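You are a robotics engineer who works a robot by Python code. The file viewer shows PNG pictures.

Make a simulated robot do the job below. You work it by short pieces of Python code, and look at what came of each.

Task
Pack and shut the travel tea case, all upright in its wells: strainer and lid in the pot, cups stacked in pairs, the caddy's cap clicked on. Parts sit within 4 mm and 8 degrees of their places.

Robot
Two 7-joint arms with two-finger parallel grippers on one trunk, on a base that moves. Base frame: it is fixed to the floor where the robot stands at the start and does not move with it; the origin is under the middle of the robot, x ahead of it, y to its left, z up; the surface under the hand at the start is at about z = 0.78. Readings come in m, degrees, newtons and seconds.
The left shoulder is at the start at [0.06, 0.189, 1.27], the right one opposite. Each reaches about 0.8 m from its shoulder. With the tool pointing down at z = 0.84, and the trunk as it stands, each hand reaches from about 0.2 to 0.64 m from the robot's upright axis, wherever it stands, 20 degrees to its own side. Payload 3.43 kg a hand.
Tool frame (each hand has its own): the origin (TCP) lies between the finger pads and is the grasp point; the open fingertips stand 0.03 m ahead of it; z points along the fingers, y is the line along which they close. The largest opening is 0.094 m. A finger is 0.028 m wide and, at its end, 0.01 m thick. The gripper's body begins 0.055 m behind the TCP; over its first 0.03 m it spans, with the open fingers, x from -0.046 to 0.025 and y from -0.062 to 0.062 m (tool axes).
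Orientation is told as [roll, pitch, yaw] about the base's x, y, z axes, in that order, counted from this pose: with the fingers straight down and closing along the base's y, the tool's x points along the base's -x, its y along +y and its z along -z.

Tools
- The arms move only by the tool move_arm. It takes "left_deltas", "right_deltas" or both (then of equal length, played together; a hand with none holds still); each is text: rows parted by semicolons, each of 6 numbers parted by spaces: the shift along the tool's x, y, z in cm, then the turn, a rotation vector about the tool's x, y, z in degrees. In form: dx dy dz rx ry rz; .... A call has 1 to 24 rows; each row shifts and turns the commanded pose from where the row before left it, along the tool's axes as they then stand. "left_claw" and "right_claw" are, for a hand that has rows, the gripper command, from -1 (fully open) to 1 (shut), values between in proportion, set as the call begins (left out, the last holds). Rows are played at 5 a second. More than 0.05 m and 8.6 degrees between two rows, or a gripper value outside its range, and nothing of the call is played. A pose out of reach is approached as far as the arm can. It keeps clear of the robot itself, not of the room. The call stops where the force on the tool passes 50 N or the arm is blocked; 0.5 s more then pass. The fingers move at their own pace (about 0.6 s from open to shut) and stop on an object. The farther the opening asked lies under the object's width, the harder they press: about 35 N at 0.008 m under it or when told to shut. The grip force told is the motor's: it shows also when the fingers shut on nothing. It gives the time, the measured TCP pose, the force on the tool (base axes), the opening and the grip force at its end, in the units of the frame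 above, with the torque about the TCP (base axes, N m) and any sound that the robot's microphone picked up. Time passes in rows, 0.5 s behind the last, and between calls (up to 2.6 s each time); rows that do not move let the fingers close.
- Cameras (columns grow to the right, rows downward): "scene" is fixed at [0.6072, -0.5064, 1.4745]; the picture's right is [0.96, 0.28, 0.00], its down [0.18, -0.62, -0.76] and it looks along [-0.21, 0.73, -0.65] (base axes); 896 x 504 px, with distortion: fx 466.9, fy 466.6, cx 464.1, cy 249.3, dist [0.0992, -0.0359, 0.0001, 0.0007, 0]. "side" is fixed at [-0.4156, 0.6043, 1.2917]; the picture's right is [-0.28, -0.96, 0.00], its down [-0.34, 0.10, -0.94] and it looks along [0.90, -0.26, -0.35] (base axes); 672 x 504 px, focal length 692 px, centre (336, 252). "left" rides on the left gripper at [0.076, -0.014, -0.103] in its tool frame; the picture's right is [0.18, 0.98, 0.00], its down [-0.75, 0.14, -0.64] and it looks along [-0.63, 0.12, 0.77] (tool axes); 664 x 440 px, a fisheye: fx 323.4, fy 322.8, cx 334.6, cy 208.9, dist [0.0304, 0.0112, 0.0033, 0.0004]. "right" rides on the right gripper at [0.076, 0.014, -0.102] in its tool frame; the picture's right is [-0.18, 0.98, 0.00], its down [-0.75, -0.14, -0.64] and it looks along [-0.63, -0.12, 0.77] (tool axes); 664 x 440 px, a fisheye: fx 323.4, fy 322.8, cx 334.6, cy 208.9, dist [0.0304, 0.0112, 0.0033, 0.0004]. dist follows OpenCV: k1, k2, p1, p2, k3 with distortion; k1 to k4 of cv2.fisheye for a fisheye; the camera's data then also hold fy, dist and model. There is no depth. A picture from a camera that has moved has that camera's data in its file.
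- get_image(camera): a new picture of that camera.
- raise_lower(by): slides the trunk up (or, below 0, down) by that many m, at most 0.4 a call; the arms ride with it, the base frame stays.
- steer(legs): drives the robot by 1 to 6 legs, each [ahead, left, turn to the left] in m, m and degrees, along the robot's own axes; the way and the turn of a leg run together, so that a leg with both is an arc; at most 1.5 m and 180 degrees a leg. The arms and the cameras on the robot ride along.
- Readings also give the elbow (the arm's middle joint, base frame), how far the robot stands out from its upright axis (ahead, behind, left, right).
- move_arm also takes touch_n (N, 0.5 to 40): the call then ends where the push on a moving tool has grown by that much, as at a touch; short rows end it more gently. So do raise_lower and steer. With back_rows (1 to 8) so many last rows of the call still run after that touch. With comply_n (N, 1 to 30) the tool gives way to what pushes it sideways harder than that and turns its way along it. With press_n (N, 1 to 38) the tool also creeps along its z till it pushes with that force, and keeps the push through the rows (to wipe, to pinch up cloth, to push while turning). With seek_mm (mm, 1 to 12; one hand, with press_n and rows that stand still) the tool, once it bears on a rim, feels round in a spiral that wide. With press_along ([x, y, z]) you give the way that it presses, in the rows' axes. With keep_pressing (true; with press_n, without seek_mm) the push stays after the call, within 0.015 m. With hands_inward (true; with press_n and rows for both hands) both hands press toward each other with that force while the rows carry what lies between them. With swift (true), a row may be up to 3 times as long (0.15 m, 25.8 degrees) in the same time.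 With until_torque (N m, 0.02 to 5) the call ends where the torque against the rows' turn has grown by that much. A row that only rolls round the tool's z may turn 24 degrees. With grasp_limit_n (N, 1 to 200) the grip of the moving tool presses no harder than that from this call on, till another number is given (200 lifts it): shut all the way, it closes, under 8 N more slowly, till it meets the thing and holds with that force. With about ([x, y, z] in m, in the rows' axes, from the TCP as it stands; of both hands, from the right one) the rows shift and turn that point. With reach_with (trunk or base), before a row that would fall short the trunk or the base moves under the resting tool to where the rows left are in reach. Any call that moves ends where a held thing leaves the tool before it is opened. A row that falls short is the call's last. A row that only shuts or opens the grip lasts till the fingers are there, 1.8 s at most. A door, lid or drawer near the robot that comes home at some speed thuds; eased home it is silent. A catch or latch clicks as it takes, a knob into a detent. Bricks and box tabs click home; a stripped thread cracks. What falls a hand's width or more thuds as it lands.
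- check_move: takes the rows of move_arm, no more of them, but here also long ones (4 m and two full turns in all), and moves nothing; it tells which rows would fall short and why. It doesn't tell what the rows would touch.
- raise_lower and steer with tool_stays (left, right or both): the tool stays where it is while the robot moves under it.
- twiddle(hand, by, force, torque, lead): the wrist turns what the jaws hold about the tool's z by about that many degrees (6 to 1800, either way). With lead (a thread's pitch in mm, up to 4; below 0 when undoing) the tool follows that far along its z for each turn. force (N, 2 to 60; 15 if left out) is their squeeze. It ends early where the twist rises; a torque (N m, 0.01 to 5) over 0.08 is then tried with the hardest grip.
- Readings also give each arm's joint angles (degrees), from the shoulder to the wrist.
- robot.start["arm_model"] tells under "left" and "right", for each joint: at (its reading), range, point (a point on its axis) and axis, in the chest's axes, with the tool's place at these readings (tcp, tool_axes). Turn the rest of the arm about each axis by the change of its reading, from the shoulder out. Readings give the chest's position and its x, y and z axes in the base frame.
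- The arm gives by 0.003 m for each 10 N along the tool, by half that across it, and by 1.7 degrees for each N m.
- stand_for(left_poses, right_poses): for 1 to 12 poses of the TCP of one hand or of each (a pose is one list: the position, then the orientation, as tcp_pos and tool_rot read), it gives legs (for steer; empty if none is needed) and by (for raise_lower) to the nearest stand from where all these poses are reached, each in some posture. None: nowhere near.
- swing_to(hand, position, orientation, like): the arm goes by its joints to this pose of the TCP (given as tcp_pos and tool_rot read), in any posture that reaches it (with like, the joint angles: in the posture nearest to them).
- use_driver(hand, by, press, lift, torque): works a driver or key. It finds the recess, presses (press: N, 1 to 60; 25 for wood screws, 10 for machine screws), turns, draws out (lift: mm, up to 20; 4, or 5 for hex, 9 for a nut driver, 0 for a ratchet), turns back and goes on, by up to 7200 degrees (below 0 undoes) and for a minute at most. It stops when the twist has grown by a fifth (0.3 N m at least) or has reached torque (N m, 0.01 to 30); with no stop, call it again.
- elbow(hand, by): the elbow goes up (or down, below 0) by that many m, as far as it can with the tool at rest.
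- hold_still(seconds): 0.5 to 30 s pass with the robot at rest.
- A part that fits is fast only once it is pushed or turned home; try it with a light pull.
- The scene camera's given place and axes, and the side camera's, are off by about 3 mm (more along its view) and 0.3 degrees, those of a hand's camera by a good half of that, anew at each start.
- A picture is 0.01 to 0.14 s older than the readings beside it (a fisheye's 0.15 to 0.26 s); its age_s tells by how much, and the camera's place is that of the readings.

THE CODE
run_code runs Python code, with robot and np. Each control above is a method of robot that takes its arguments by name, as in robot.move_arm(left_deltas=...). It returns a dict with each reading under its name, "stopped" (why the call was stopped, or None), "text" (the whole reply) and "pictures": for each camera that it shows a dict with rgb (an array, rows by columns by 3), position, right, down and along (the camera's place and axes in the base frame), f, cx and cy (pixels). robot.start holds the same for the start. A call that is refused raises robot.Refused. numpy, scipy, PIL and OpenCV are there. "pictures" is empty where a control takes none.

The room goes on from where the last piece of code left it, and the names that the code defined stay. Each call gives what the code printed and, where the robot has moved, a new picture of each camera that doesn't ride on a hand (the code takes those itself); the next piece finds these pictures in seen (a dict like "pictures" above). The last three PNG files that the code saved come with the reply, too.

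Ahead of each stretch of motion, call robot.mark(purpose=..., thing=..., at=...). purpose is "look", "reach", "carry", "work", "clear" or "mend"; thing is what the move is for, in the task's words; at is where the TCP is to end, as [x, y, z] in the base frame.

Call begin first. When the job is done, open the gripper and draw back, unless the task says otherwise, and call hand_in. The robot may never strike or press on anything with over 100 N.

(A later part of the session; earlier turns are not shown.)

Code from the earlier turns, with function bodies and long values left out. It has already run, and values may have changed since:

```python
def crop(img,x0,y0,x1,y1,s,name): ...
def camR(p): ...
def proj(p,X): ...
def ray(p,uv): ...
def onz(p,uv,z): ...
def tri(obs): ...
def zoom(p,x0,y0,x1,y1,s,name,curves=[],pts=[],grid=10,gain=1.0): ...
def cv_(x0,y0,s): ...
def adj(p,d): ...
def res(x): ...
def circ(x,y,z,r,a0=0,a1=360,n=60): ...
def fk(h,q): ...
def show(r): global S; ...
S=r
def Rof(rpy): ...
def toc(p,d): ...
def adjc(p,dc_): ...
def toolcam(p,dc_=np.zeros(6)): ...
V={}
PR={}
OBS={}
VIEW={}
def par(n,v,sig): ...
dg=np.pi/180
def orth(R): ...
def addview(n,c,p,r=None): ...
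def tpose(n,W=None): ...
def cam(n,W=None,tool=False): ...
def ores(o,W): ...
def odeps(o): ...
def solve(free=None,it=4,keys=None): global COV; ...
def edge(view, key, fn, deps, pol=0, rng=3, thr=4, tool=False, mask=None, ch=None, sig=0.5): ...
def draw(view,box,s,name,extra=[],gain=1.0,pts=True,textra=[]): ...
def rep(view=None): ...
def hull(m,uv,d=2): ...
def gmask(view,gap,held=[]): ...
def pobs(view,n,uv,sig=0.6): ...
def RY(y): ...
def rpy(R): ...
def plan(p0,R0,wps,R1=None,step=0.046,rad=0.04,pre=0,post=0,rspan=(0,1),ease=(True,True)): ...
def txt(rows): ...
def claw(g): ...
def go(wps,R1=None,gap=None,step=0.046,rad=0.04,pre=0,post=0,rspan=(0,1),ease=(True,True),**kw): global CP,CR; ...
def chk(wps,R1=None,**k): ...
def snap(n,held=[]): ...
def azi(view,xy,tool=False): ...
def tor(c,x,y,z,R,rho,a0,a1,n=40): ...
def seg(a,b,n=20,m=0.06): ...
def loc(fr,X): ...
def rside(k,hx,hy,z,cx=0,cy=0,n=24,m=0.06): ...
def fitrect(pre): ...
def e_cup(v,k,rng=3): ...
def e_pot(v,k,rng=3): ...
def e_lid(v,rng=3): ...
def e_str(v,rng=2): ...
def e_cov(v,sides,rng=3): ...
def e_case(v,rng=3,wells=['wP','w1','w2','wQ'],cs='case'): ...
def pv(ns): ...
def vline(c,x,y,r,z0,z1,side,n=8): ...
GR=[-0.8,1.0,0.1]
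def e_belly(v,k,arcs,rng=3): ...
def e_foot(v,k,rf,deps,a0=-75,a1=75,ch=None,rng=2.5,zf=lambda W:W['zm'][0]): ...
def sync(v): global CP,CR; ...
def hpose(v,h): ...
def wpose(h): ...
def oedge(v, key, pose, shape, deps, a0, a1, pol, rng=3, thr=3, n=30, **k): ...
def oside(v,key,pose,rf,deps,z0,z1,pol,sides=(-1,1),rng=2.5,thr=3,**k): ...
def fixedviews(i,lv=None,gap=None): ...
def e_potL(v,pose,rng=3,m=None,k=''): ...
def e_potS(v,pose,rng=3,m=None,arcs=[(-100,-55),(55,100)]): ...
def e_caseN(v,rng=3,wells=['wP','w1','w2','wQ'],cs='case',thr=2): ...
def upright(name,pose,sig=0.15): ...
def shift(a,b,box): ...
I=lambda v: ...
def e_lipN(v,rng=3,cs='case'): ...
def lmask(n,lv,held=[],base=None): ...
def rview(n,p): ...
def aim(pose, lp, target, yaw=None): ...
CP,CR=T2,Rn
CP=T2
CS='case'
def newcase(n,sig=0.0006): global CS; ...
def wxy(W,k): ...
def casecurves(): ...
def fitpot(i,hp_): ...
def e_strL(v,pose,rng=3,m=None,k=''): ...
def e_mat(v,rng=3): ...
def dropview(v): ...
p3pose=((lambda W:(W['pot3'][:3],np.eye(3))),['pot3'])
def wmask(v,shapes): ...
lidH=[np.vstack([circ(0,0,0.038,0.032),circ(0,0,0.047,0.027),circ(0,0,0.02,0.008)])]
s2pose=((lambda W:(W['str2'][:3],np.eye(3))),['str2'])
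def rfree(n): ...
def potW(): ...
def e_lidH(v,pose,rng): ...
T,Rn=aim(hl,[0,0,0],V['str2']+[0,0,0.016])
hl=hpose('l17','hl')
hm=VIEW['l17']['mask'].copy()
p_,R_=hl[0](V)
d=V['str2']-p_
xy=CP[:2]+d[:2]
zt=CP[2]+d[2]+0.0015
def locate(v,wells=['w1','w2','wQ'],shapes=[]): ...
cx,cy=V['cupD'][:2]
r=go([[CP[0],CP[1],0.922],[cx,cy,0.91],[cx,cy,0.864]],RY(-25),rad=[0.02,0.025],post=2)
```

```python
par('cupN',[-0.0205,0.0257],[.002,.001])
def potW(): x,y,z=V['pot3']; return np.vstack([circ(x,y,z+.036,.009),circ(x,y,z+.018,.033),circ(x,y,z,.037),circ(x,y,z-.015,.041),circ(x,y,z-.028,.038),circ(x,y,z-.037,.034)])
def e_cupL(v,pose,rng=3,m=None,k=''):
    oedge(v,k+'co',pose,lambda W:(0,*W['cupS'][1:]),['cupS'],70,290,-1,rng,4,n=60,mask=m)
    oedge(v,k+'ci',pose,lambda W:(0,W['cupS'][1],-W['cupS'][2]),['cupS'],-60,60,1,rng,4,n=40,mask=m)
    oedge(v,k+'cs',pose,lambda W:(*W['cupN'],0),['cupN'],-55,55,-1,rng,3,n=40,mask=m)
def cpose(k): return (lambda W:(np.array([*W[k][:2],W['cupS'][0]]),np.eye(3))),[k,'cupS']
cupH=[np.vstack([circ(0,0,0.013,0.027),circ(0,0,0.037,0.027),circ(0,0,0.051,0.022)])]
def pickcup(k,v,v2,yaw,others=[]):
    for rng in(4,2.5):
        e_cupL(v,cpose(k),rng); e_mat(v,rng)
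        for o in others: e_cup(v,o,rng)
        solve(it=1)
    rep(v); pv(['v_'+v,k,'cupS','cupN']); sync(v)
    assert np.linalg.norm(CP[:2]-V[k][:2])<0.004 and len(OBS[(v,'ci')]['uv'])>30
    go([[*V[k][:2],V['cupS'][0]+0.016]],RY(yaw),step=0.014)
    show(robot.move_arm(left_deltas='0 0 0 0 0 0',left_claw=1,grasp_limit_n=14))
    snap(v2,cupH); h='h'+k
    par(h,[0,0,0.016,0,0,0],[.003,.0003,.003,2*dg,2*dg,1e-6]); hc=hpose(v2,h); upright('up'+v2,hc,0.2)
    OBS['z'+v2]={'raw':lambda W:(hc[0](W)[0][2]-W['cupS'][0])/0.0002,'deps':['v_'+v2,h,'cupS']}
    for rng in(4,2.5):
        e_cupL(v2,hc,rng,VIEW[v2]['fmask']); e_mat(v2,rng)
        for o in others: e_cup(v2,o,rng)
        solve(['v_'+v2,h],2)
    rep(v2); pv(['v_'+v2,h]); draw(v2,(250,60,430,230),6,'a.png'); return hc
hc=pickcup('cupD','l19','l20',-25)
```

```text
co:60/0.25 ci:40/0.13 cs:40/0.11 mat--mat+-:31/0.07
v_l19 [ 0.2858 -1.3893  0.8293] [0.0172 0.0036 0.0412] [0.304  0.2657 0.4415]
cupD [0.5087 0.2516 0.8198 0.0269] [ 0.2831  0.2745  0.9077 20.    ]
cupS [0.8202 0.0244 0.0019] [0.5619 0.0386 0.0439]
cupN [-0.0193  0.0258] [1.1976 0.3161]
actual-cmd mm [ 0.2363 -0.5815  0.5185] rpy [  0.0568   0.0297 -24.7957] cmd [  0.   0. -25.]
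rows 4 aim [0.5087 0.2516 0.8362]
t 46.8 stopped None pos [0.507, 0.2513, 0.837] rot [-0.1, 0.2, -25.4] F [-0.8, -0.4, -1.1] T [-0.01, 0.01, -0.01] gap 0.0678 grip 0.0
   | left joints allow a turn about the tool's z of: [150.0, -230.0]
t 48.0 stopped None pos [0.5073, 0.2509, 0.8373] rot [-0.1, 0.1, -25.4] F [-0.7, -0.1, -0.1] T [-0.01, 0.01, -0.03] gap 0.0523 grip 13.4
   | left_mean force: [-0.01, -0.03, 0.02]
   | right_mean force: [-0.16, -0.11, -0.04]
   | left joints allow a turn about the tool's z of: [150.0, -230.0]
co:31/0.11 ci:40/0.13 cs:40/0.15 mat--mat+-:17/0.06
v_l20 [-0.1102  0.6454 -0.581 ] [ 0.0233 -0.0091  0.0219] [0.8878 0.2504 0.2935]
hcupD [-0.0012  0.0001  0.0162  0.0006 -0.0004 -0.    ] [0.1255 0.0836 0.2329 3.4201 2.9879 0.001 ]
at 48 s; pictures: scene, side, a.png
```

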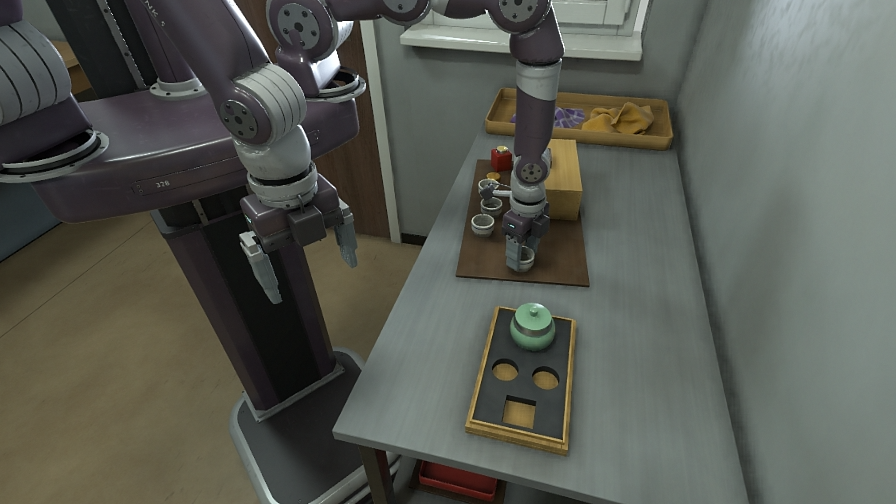

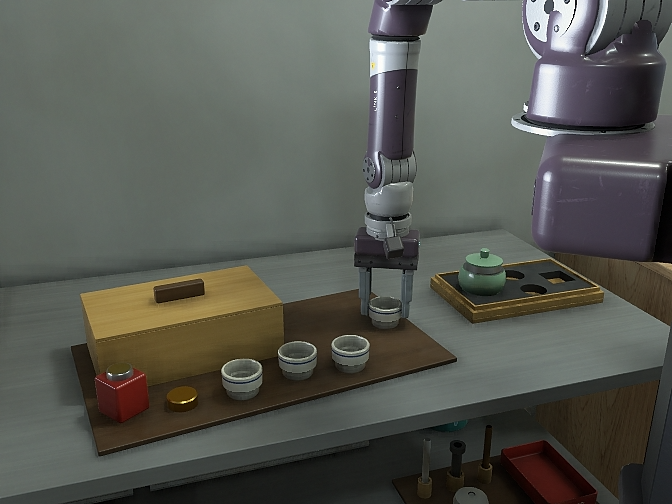

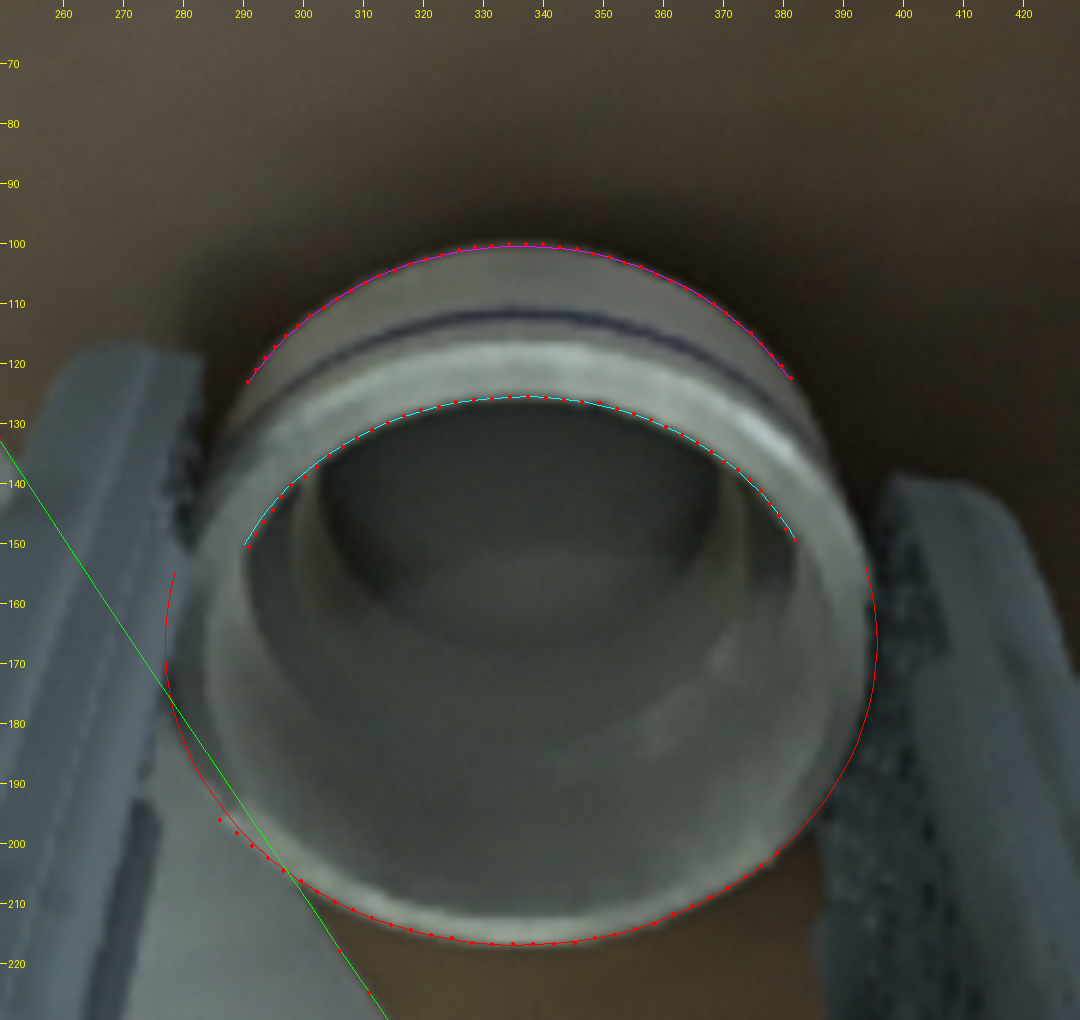

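```python
HC=V['cupS'][0]-V['zm'][0]; PLACED=[]
def cupW(p): return np.vstack([circ(p[0],p[1],p[2]+.002,.027),circ(p[0],p[1],p[2]-.021,.027)])
def hovercup(k,vg,v,target,yaw,ztop,wells,below=None):
    sync(vg); h='h'+k
    p_,R_=hpose(vg,h)[0](V); cur=np.arctan2(R_[1,0],R_[0,0])
    T,Rn=aim(hpose(vg,h),[0,0,-HC],np.array(target)+[0,0,0.006],cur+np.radians(yaw-rpy(CR)[2])); print(T,rpy(Rn))
    robot.mark(purpose='carry',thing='cup',at=[float(T[0]),float(T[1]),float(T[2]-0.02)])
    go([[CP[0],CP[1],ztop],[T[0],T[1],ztop],T],Rn,rad=[0.05,0.035],step=0.044,post=2,rspan=(0.1,0.85))
    snap(v,cupH); return fitcup(k,v,wells,below)
def fitcup(k,v,wells,below=None):
    h0='h'+k; h=h0+v; par(h,V[h0],.05); OBS['tie'+h]={'raw':lambda W:(W[h]-W[h0])/np.array([.0003,.0001,.0003,.1*dg,.5*dg,1e-6]),'deps':[h,h0]}
    hc=hpose(v,h); hm=VIEW[v]['mask'].copy(); wmask(v,[potW()]+[cupW(V[n]) for n in PLACED])
    for rng in(4,2.5):
        e_caseN(v,rng,wells,CS); e_lipN(v,rng,CS)
        oedge(v,'ci',hc,lambda W:(0,W['cupS'][1],-W['cupS'][2]),['cupS'],-60,60,1,2.5,4,n=40,mask=VIEW[v]['fmask'])
        oedge(v,'co',hc,lambda W:(0,*W['cupS'][1:]),['cupS'],70,290,-1,2.5,4,n=60,mask=VIEW[v]['fmask'])
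        if below:
            bp=((lambda W:(W[below][:3],np.eye(3))),[below]); e_cupL(v,bp,rng,hm,'b')
        else: oedge(v,'cs',hc,lambda W:(*W['cupN'],0),['cupN'],-55,55,-1,2.5,3,n=40,mask=VIEW[v]['fmask'])
        solve(it=1)
    rep(v); pv(['v_'+v,h,CS]); p_,R_=hc[0](V); print('foot',p_+R_@[0,0,-HC],'tilt',np.degrees(R_[:2,2]))
    draw(v,(130,0,560,270),3,'a.png',gain=1.5); draw(v,(270,60,410,160),8,'b.png',gain=1.8,pts=False); return hc
hc=hovercup('cupD','l20','l21',wxy(V,'w2'),-25,0.942,['w1','w2','wQ']); print(wxy(V,'w2'))
```

```text
actual-cmd mm [-0.9562  0.547   0.2562] rpy [ -0.0539   0.0716 -25.3408] cmd [  0.   0. -25.]
[ 0.6009 -0.0244  0.8554] [  0.0372   0.0211 -25.    ]
rows 15 aim [ 0.6009 -0.0244  0.8554]
t 51.1 stopped None pos [0.6014, -0.0248, 0.8557] rot [0.0, -0.2, -24.8] F [0.9, 0.1, 0.3] T [0.03, 0.02, 0.0] gap 0.052 grip 13.2
   | left_mean force: [0.22, -0.17, -0.74]
   | right_mean force: [0.09, 0.07, 0.23]
   | left joints allow a turn about the tool's z of: [170.0, -170.0]
wQ0:12/0.11 wQ1:14/0.11 wQ2:12/0.27 wQ3:14/0.04 w1n:8/0.61 w1f:23/0.06 w1b:15/0.11 w2n:9/0.16 ci:40/0.09 co:29/0.15 cs:40/0.10 lipi0:14/0.09 lipi2:8/0.08 lipi3:59/0.12
v_l21 [-0.1961  0.3223  1.2034] [ 0.026   0.0408 -0.0468] [0.3204 0.345  0.336 ]
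hcupDl21 [-0.0012  0.0001  0.0163  0.0018 -0.0005 -0.    ] [0.2836 0.1069 0.5523 3.4161 5.0582 0.0014]
c2 [ 0.5674 -0.0125  0.7992  0.0433] [0.3268 0.3673 0.5574 1.1501]
foot [ 0.6033 -0.0256  0.8062] tilt [-0.1436  0.1776]
[ 0.6021 -0.025   0.7992]
at 51 s; pictures: scene, side, a.png, b.png
```

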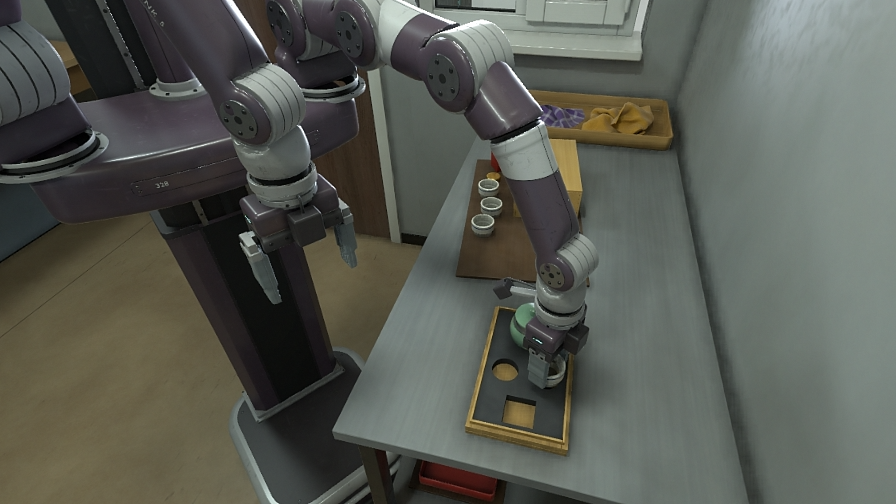

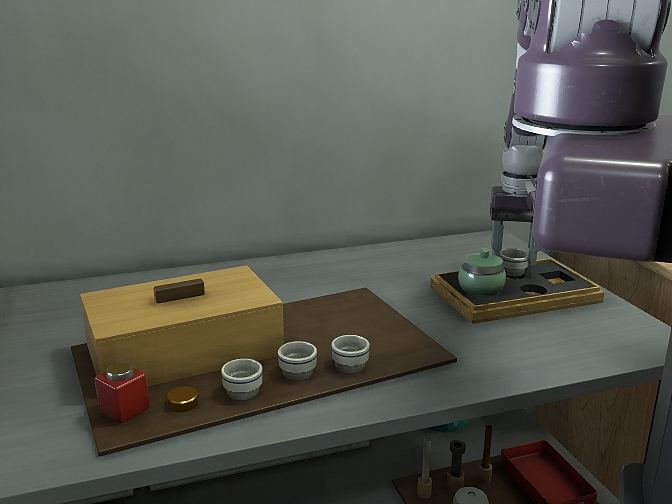

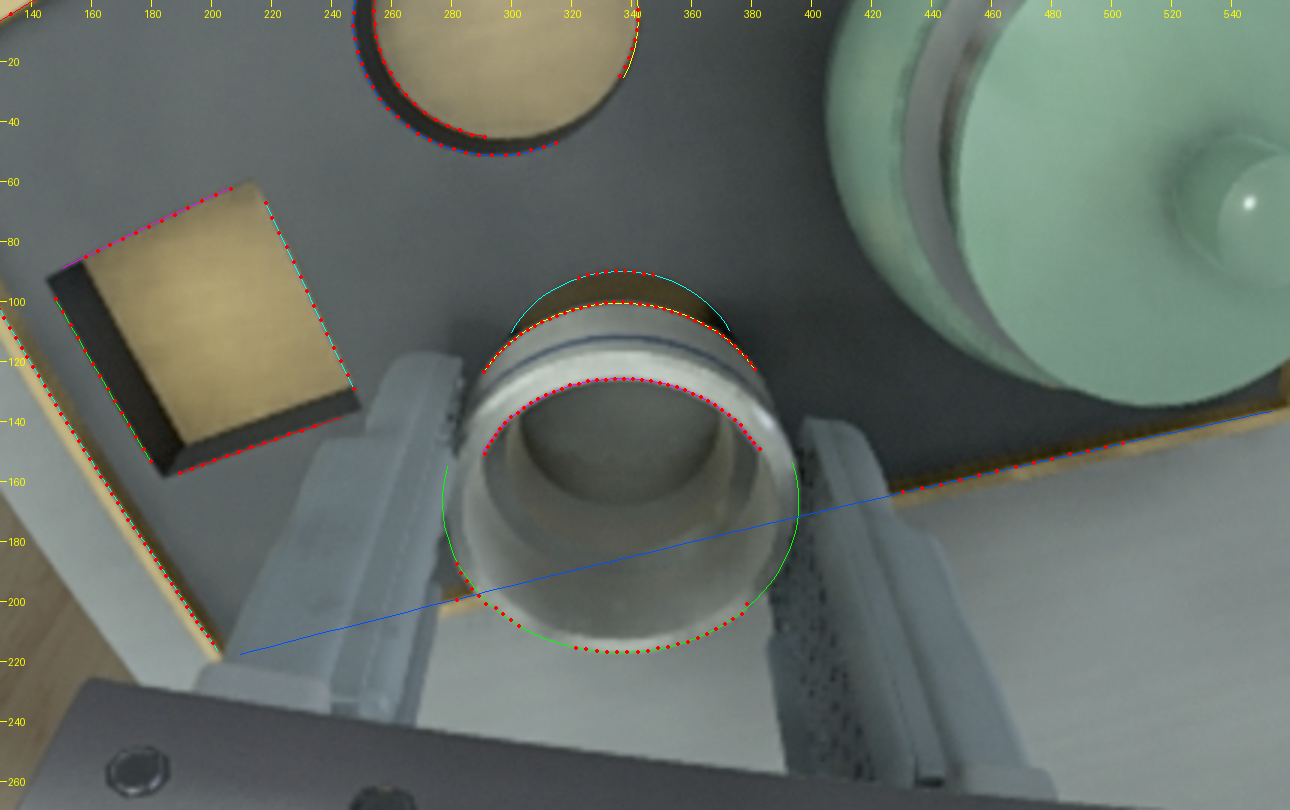

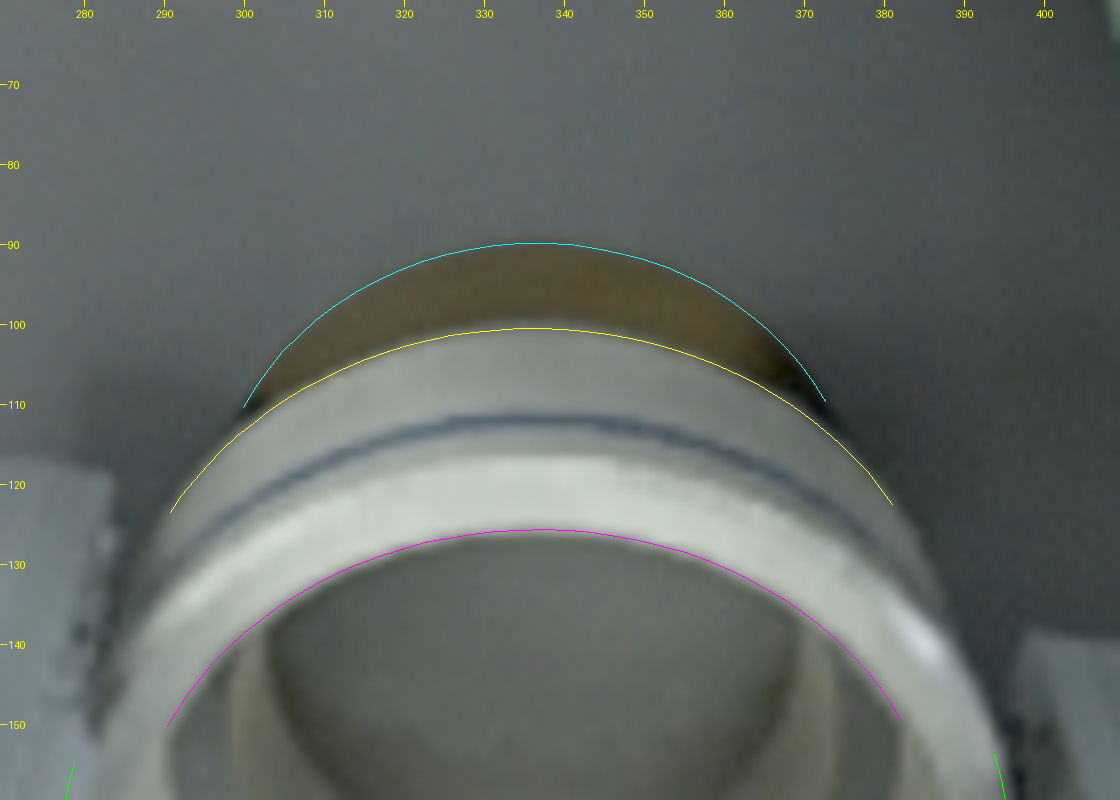

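```python
def lower(v,pose,lp,target,zfinal,k=0.85,touch=4,step=0.004):
    sync(v); p_,R_=pose[0](V); f=p_+R_@np.array(lp); d=np.array(target[:2])-f[:2]; print('corr mm',d*1000); assert np.linalg.norm(d)<0.004
    xy=CP[:2]+k*d; zt=CP[2]-(f[2]-zfinal)
    return go([[*xy,CP[2]-0.003],[*xy,zt]],step=step,rad=0.002,touch_n=touch,post=2)
r=lower('l21',hc,[0,0,-HC],wxy(V,'w2'),V[CS][2]-0.0142)
snap('l22',cupH); locate('l22',['w1','wQ']); p_,R_=hpose('l22','hcupDl21')[0](V); print('foot',p_+R_@[0,0,-HC],wxy(V,'w2'),V['wS'])
print(shift(I('l21'),I('l22'),(295,105,380,140)))
draw('l22',(130,0,560,270),3,'a.png',gain=1.5,pts=False)
```

```text
actual-cmd mm [ 1.0642 -0.5675  0.8737] rpy [  0.0023  -0.1766 -24.8115] cmd [  0.0372   0.0211 -25.    ]
corr mm [-1.2229  0.5678]
rows 10 aim [ 0.601  -0.0245  0.8352]
t 53.3 stopped None pos [0.6014, -0.0229, 0.8359] rot [0.0, -0.1, -24.8] F [0.1, -1.1, 2.4] T [-0.02, 0.09, 0.02] gap 0.052 grip 13.2
   | left_mean force: [-0.11, -0.92, 2.34]
   | right_mean force: [0.17, 0.39, 0.48]
   | left joints allow a turn about the tool's z of: [170.0, -170.0]
foot [ 0.6021 -0.0241  0.7853] [ 0.6021 -0.025   0.7992] [0.0222 0.0143]
(array([-0.23,  0.14], dtype=float32), 0.981)
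at 53 s; pictures: scene, side, a.png
```

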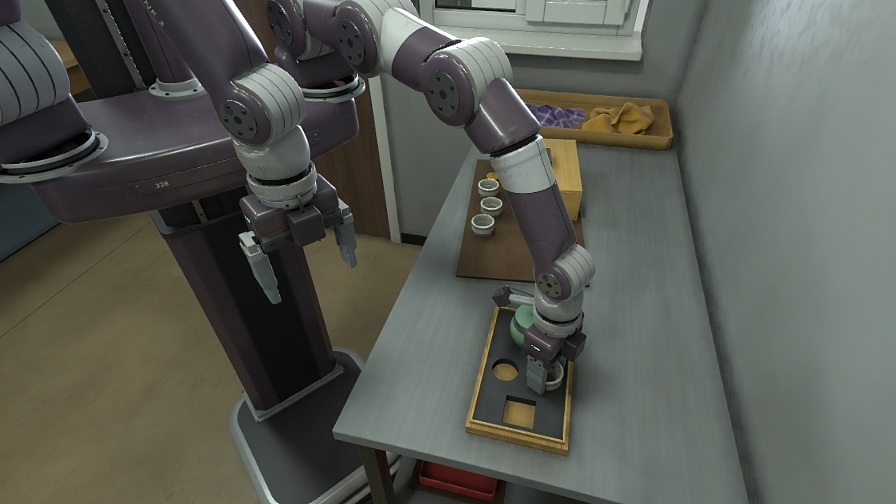

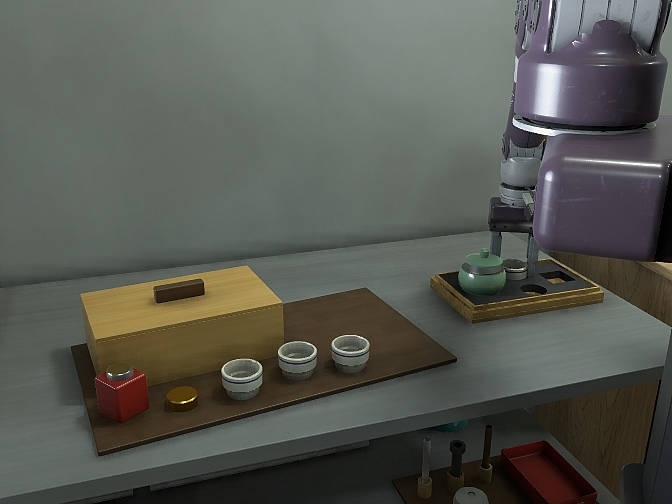

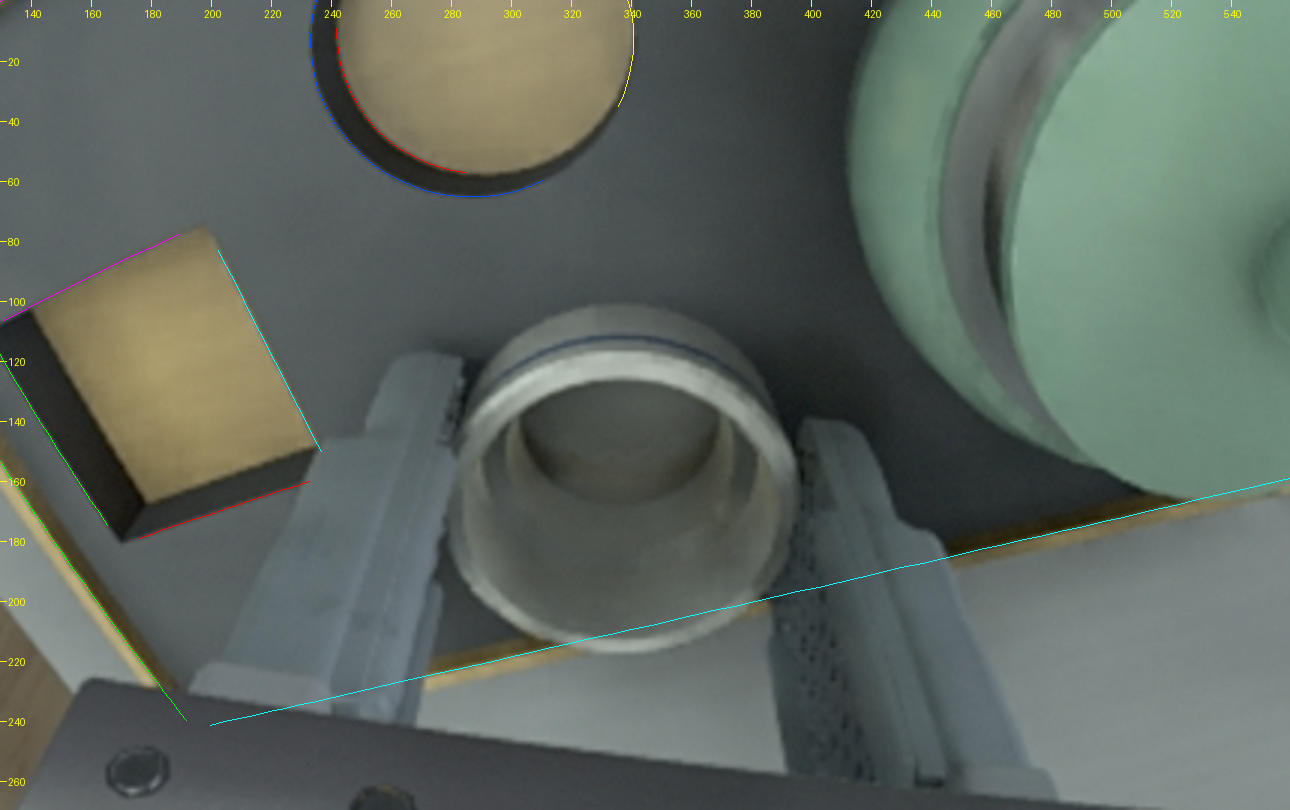

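```python
par('pD',p_,.003); PLACED.append('pD'); sync('l22')
def release_to(thing,nxt,xy,zh,yaw,v,zup=0.922,zend=0.905,gap=0.066,zat=0.836,rad=[0.035,0.025]):
    robot.mark(purpose='clear',thing=thing,at=[float(x) for x in CP])
    show(robot.move_arm(left_deltas='0 0 0 0 0 0',left_claw=claw(gap)))
    robot.mark(purpose='reach',thing=nxt,at=[float(xy[0]),float(xy[1]),zat])
    go([[CP[0],CP[1],zup],[*xy,zend],[*xy,zh]],RY(yaw),rad=rad,post=2,rspan=(0.15,0.9))
    snap('l%d'%v); fixedviews(v,'l%d'%v); rfree('r%d'%v)
release_to('cup','cup',V['cupC'][:2],0.864,-48,23)
zoom(cam('l23'),0,0,664,300,2,'a.png',[circ(*V[k][:2],V['cupS'][0],.0263) for k in ['cupC','cupB']],grid=20)
```

```text
actual-cmd mm [-0.144   0.9378  0.3032] rpy [ -0.0029  -0.132  -24.7864] cmd [  0.0023  -0.1766 -24.8115]
t 53.9 stopped None pos [0.6015, -0.0236, 0.8349] rot [0.0, -0.1, -24.8] F [0.2, -0.2, -0.3] T [0.02, 0.03, 0.02] gap 0.0666 grip 0.2
   | left_mean force: [-0.23, 0.29, 0.89]
   | right_mean force: [0.39, 0.02, 0.21]
   | left joints allow a turn about the tool's z of: [170.0, -170.0]
rows 16 aim [0.3998 0.3436 0.864 ]
t 57.3 stopped None pos [0.4003, 0.3445, 0.8653] rot [-0.1, 0.0, -48.0] F [0.1, -0.1, 0.2] T [0.0, 0.0, -0.01] gap 0.0666 grip 0.1
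   | left_mean force: [0.23, 0.04, -0.67]
   | right_mean force: [0.07, 0.06, 0.07]
   | left joints allow a turn about the tool's z of: [90.0, -250.0]
at 57 s; pictures: scene, side, a.png
```

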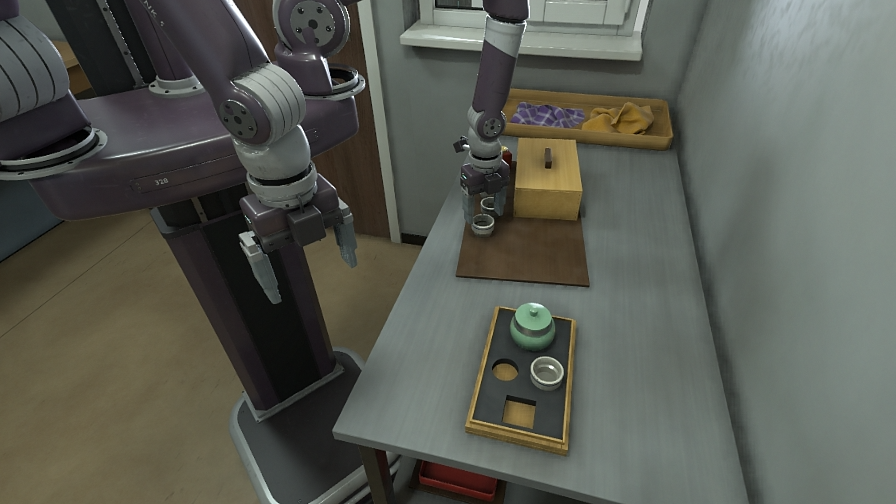

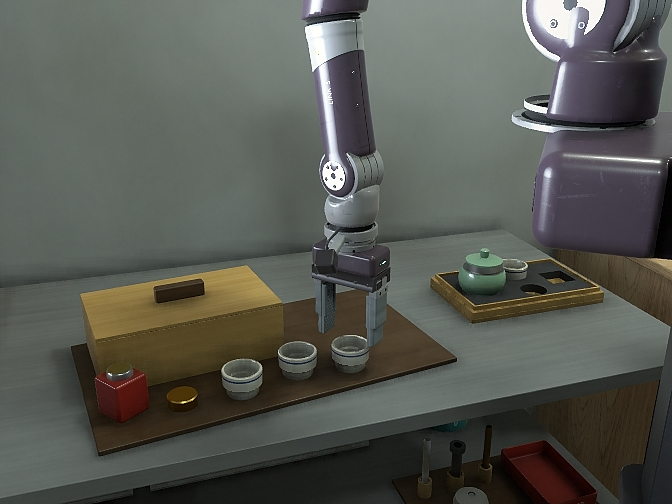

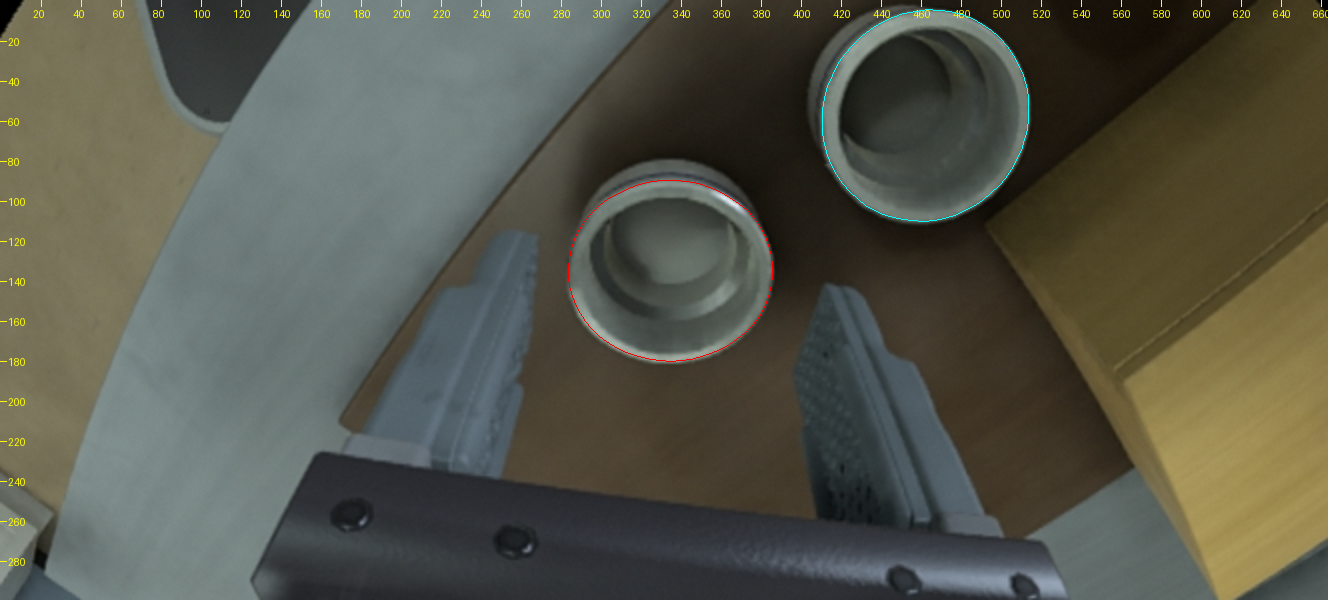

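```python
def seeplaced(i,n,wells):
    pp=((lambda W:(W[n][:3],np.eye(3))),[n])
    for v in['sc%d'%i,'r%d'%i]:
        wmask(v,[potW()]); m=VIEW[v]['mask'].copy(); wmask(v,[cupW(V[q]) for q in PLACED])
        oedge(v,'co',pp,lambda W:(0,*W['cupS'][1:]),['cupS'],85,275,-1,2.5,6,n=40,mask=m); oedge(v,'ci',pp,lambda W:(0,W['cupS'][1],-W['cupS'][2]),['cupS'],-70,70,1,1.5,4,n=40,mask=m)
        e_case(v,2.5,wells,CS)
del OBS['tier23']; PR['v_r23'][1][:]=[.003,.003,.004]+[.3*dg]*3
for k in['tier16']: OBS.pop(k); PR['v_'+k[3:]][1][:]=[.003,.003,.004]+[.3*dg]*3
seeplaced(23,'pD',['w1','wQ'])
hc=pickcup('cupC','l23','l24',-48,['cupB']); pv(['pD'])
assert 0.05<S['left_finger_gap']<0.054
hc=hovercup('cupC','l24','l25',V['pD']+[0,0,0.002],-30,0.942,['w1','wQ'],below='pD'); pv(['pD'])
```

```text
co:60/0.22 ci:40/0.19 cs:40/0.08 mat-+mat--:15/0.10 cupBo:40/0.12 cupBi:38/0.11
v_l23 [-0.0402  0.2206 -0.2194] [-0.0259 -0.0172  0.0585] [0.2889 0.2824 0.3201]
cupC [0.3998 0.3436 0.8195 0.027 ] [ 0.299   0.2828  0.8343 20.    ]
cupS [0.8201 0.0244 0.002 ] [0.5251 0.034  0.0391]
cupN [-0.0191  0.0259] [0.5272 0.1457]
actual-cmd mm [0.7152 0.7763 0.8636] rpy [ -0.0122  -0.0854 -47.9614] cmd [  0.   0. -48.]
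rows 4 aim [0.3998 0.3436 0.8361]
t 58.3 stopped None pos [0.3998, 0.3432, 0.8357] rot [0.0, 0.1, -48.0] F [0.8, 0.4, 0.0] T [0.01, 0.03, 0.01] gap 0.0666 grip 0.1
   | left joints allow a turn about the tool's z of: [90.0, -250.0]
t 59.5 stopped None pos [0.3996, 0.3429, 0.8357] rot [0.1, -0.1, -47.9] F [-0.5, -0.3, 0.6] T [-0.05, -0.03, 0.03] gap 0.0511 grip 13.3
   | left_mean force: [0.07, -0.13, -0.17]
   | right_mean force: [-0.35, 0.32, 0.17]
   | left joints allow a turn about the tool's z of: [90.0, -250.0]
co:33/0.14 ci:40/0.21 cs:40/0.10 mat-+mat--:16/0.15 cupBo:40/0.09 cupBi:38/0.31
v_l24 [-0.2441  0.5119  0.4199] [-0.0195  0.0697 -0.0106] [0.0876 0.0879 0.1849]
hcupC [-0.0002  0.0001  0.0157  0.0008  0.0015 -0.    ] [0.1051 0.0775 0.1857 3.357  2.8998 0.001 ]
pD [ 0.6024 -0.0242  0.8192] [0.]
actual-cmd mm [ 0.1206  0.3297 -0.2767] rpy [  0.0894  -0.0824 -47.9159] cmd [  0.   0. -48.]
[ 0.6022 -0.0242  0.8768] [  0.0463  -0.0856 -29.9999]
rows 17 aim [ 0.6022 -0.0242  0.8768]
t 63.0 stopped None pos [0.5999, -0.0255, 0.8756] rot [0.2, 0.1, -30.2] F [0.6, -0.3, -1.1] T [0.02, -0.01, -0.02] gap 0.0511 grip 12.8
   | left_mean force: [0.77, -0.34, -1.06]
   | right_mean force: [-0.6, 0.0, 0.07]
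   | left joints allow a turn about the tool's z of: [160.0, -170.0]
wQ0:10/0.24 wQ1:14/0.08 wQ2:12/0.17 wQ3:14/0.04 w1n:9/0.40 w1f:24/0.09 w1b:16/0.12 ci:40/0.09 co:22/0.41 bcs:39/0.12 lipi0:22/0.07 lipi2:13/0.04 lipi3:54/0.09 lipi1:4/0.04
v_l25 [0.5515 0.163  0.455 ] [0.0035 0.0121 0.0075] [0.2979 0.3051 0.2932]
hcupCl25 [-0.0001  0.      0.0158  0.002   0.0005 -0.    ] [0.2771 0.1098 0.5373 3.4988 5.6303 0.0014]
c2 [ 0.5673 -0.0124  0.7992  0.043 ] [0.3016 0.3264 0.5238 1.0582]
foot [ 0.6006 -0.0252  0.8263] tilt [ 0.0481 -0.1003]
pD [ 0.6022 -0.0243  0.8191] [0.3459 0.3658 0.6034]
at 63 s; pictures: scene, side, a.png, b.png
```

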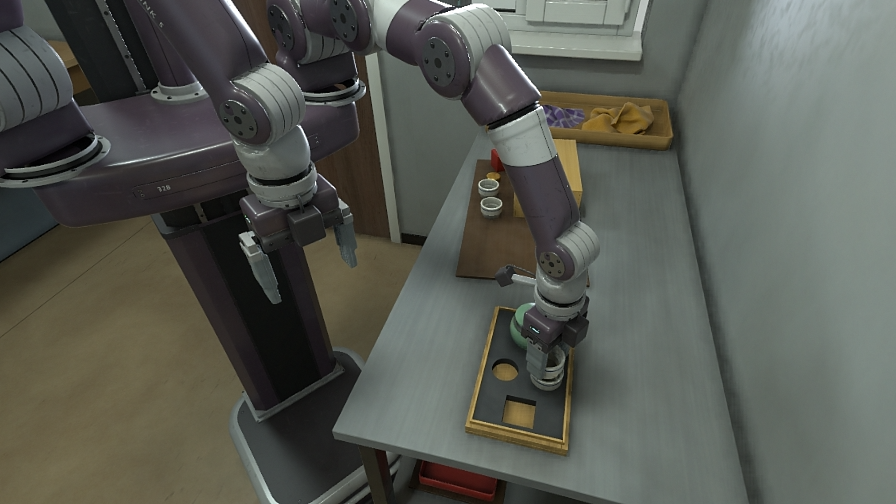

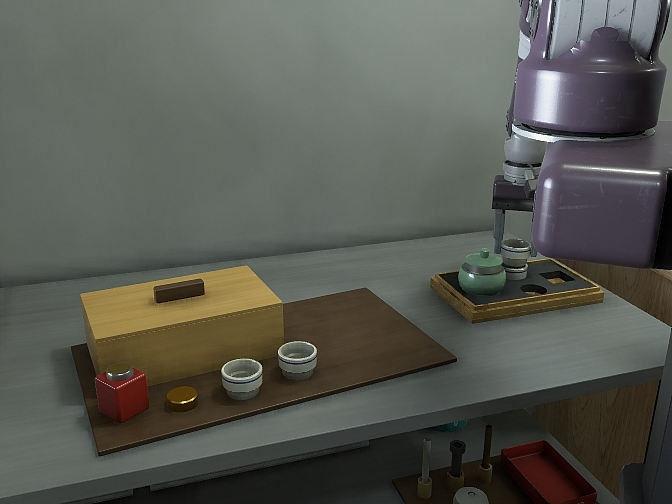

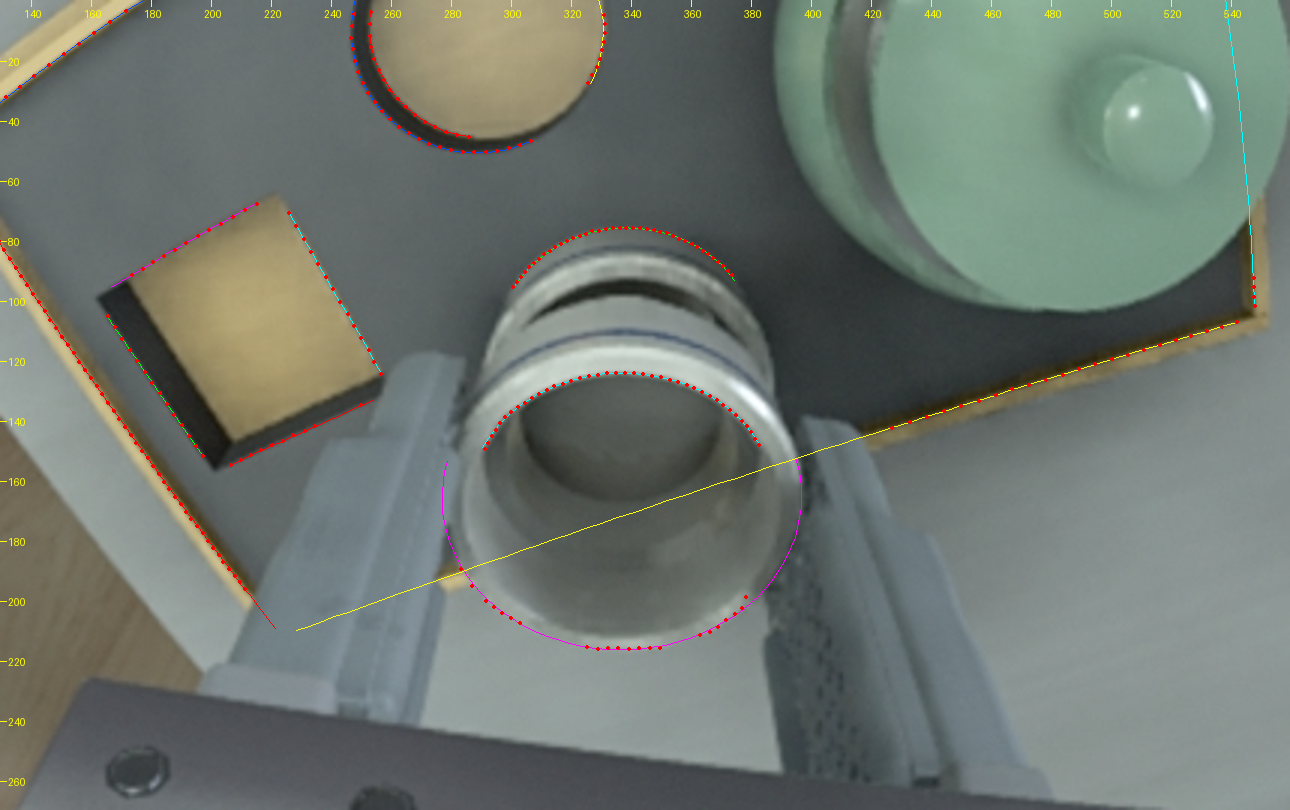

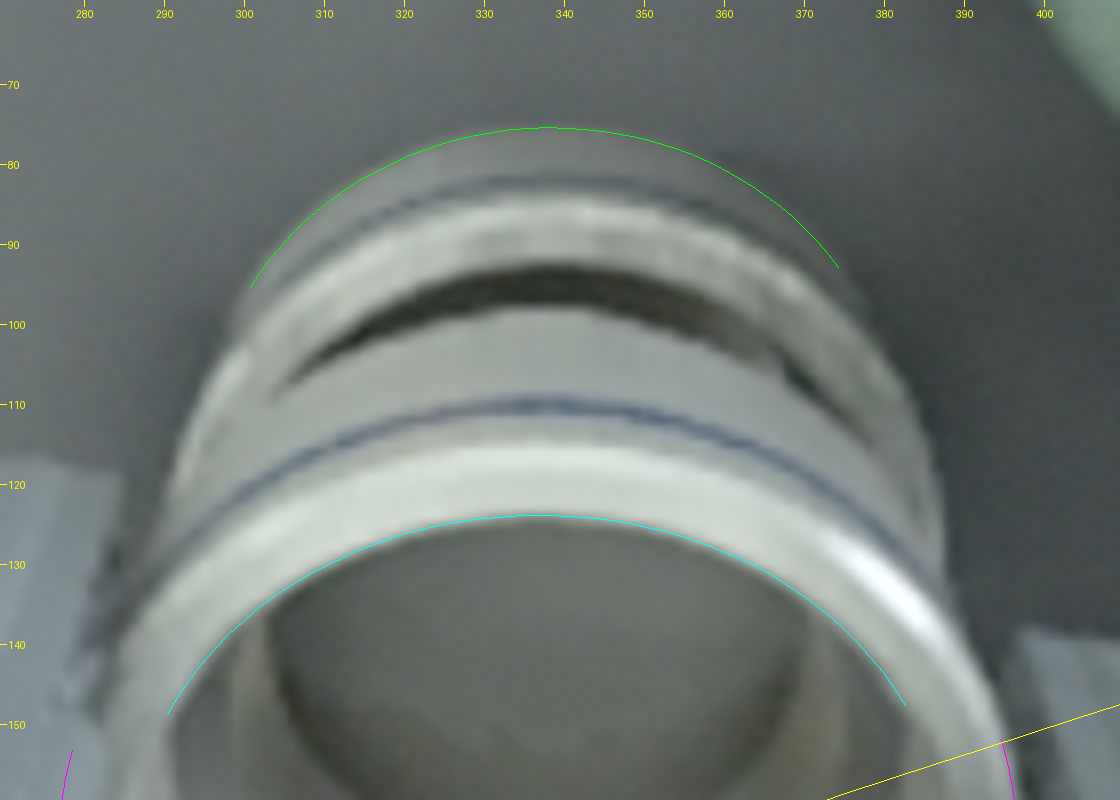

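```python
r=lower('l25',hc,[0,0,-HC],V['pD'],V['pD'][2]-0.013,k=0.7)
snap('l26',cupH); locate('l26',['w1','wQ'],[cupW(V['pD'])]); p_,R_=hpose('l26','hcupCl25')[0](V); print('rim',p_,'foot',p_+R_@[0,0,-HC],V['pD'])
print(shift(I('l25'),I('l26'),(295,105,380,140))); fixedviews(26,'l26')
zoom(cam('l26'),250,60,430,230,6,'a.png',gain=1.5); zoom(cam('sd26'),480,225,550,295,12,'b.png',gain=1.4)
```

```text
actual-cmd mm [-1.7077 -1.0076 -0.8132] rpy [  0.1776   0.0632 -30.1988] cmd [  0.0463  -0.0856 -29.9999]
corr mm [1.5907 0.879 ]
rows 9 aim [ 0.6016 -0.0246  0.8558]
t 65.0 stopped None pos [0.6025, -0.0249, 0.8573] rot [0.1, 0.1, -30.2] F [-0.7, 0.5, 2.3] T [0.05, 0.07, 0.0] gap 0.0511 grip 12.8
   | left_mean force: [0.11, 0.9, 2.05]
   | right_mean force: [-0.19, -0.05, 0.6]
   | left joints allow a turn about the tool's z of: [160.0, -170.0]
rim [ 0.602  -0.0255  0.8391] foot [ 0.6019 -0.0254  0.8053] [ 0.6022 -0.0243  0.8191]
(array([-0.53,  0.39], dtype=float32), 0.937)
at 65 s; pictures: scene, side, a.png, b.png
```

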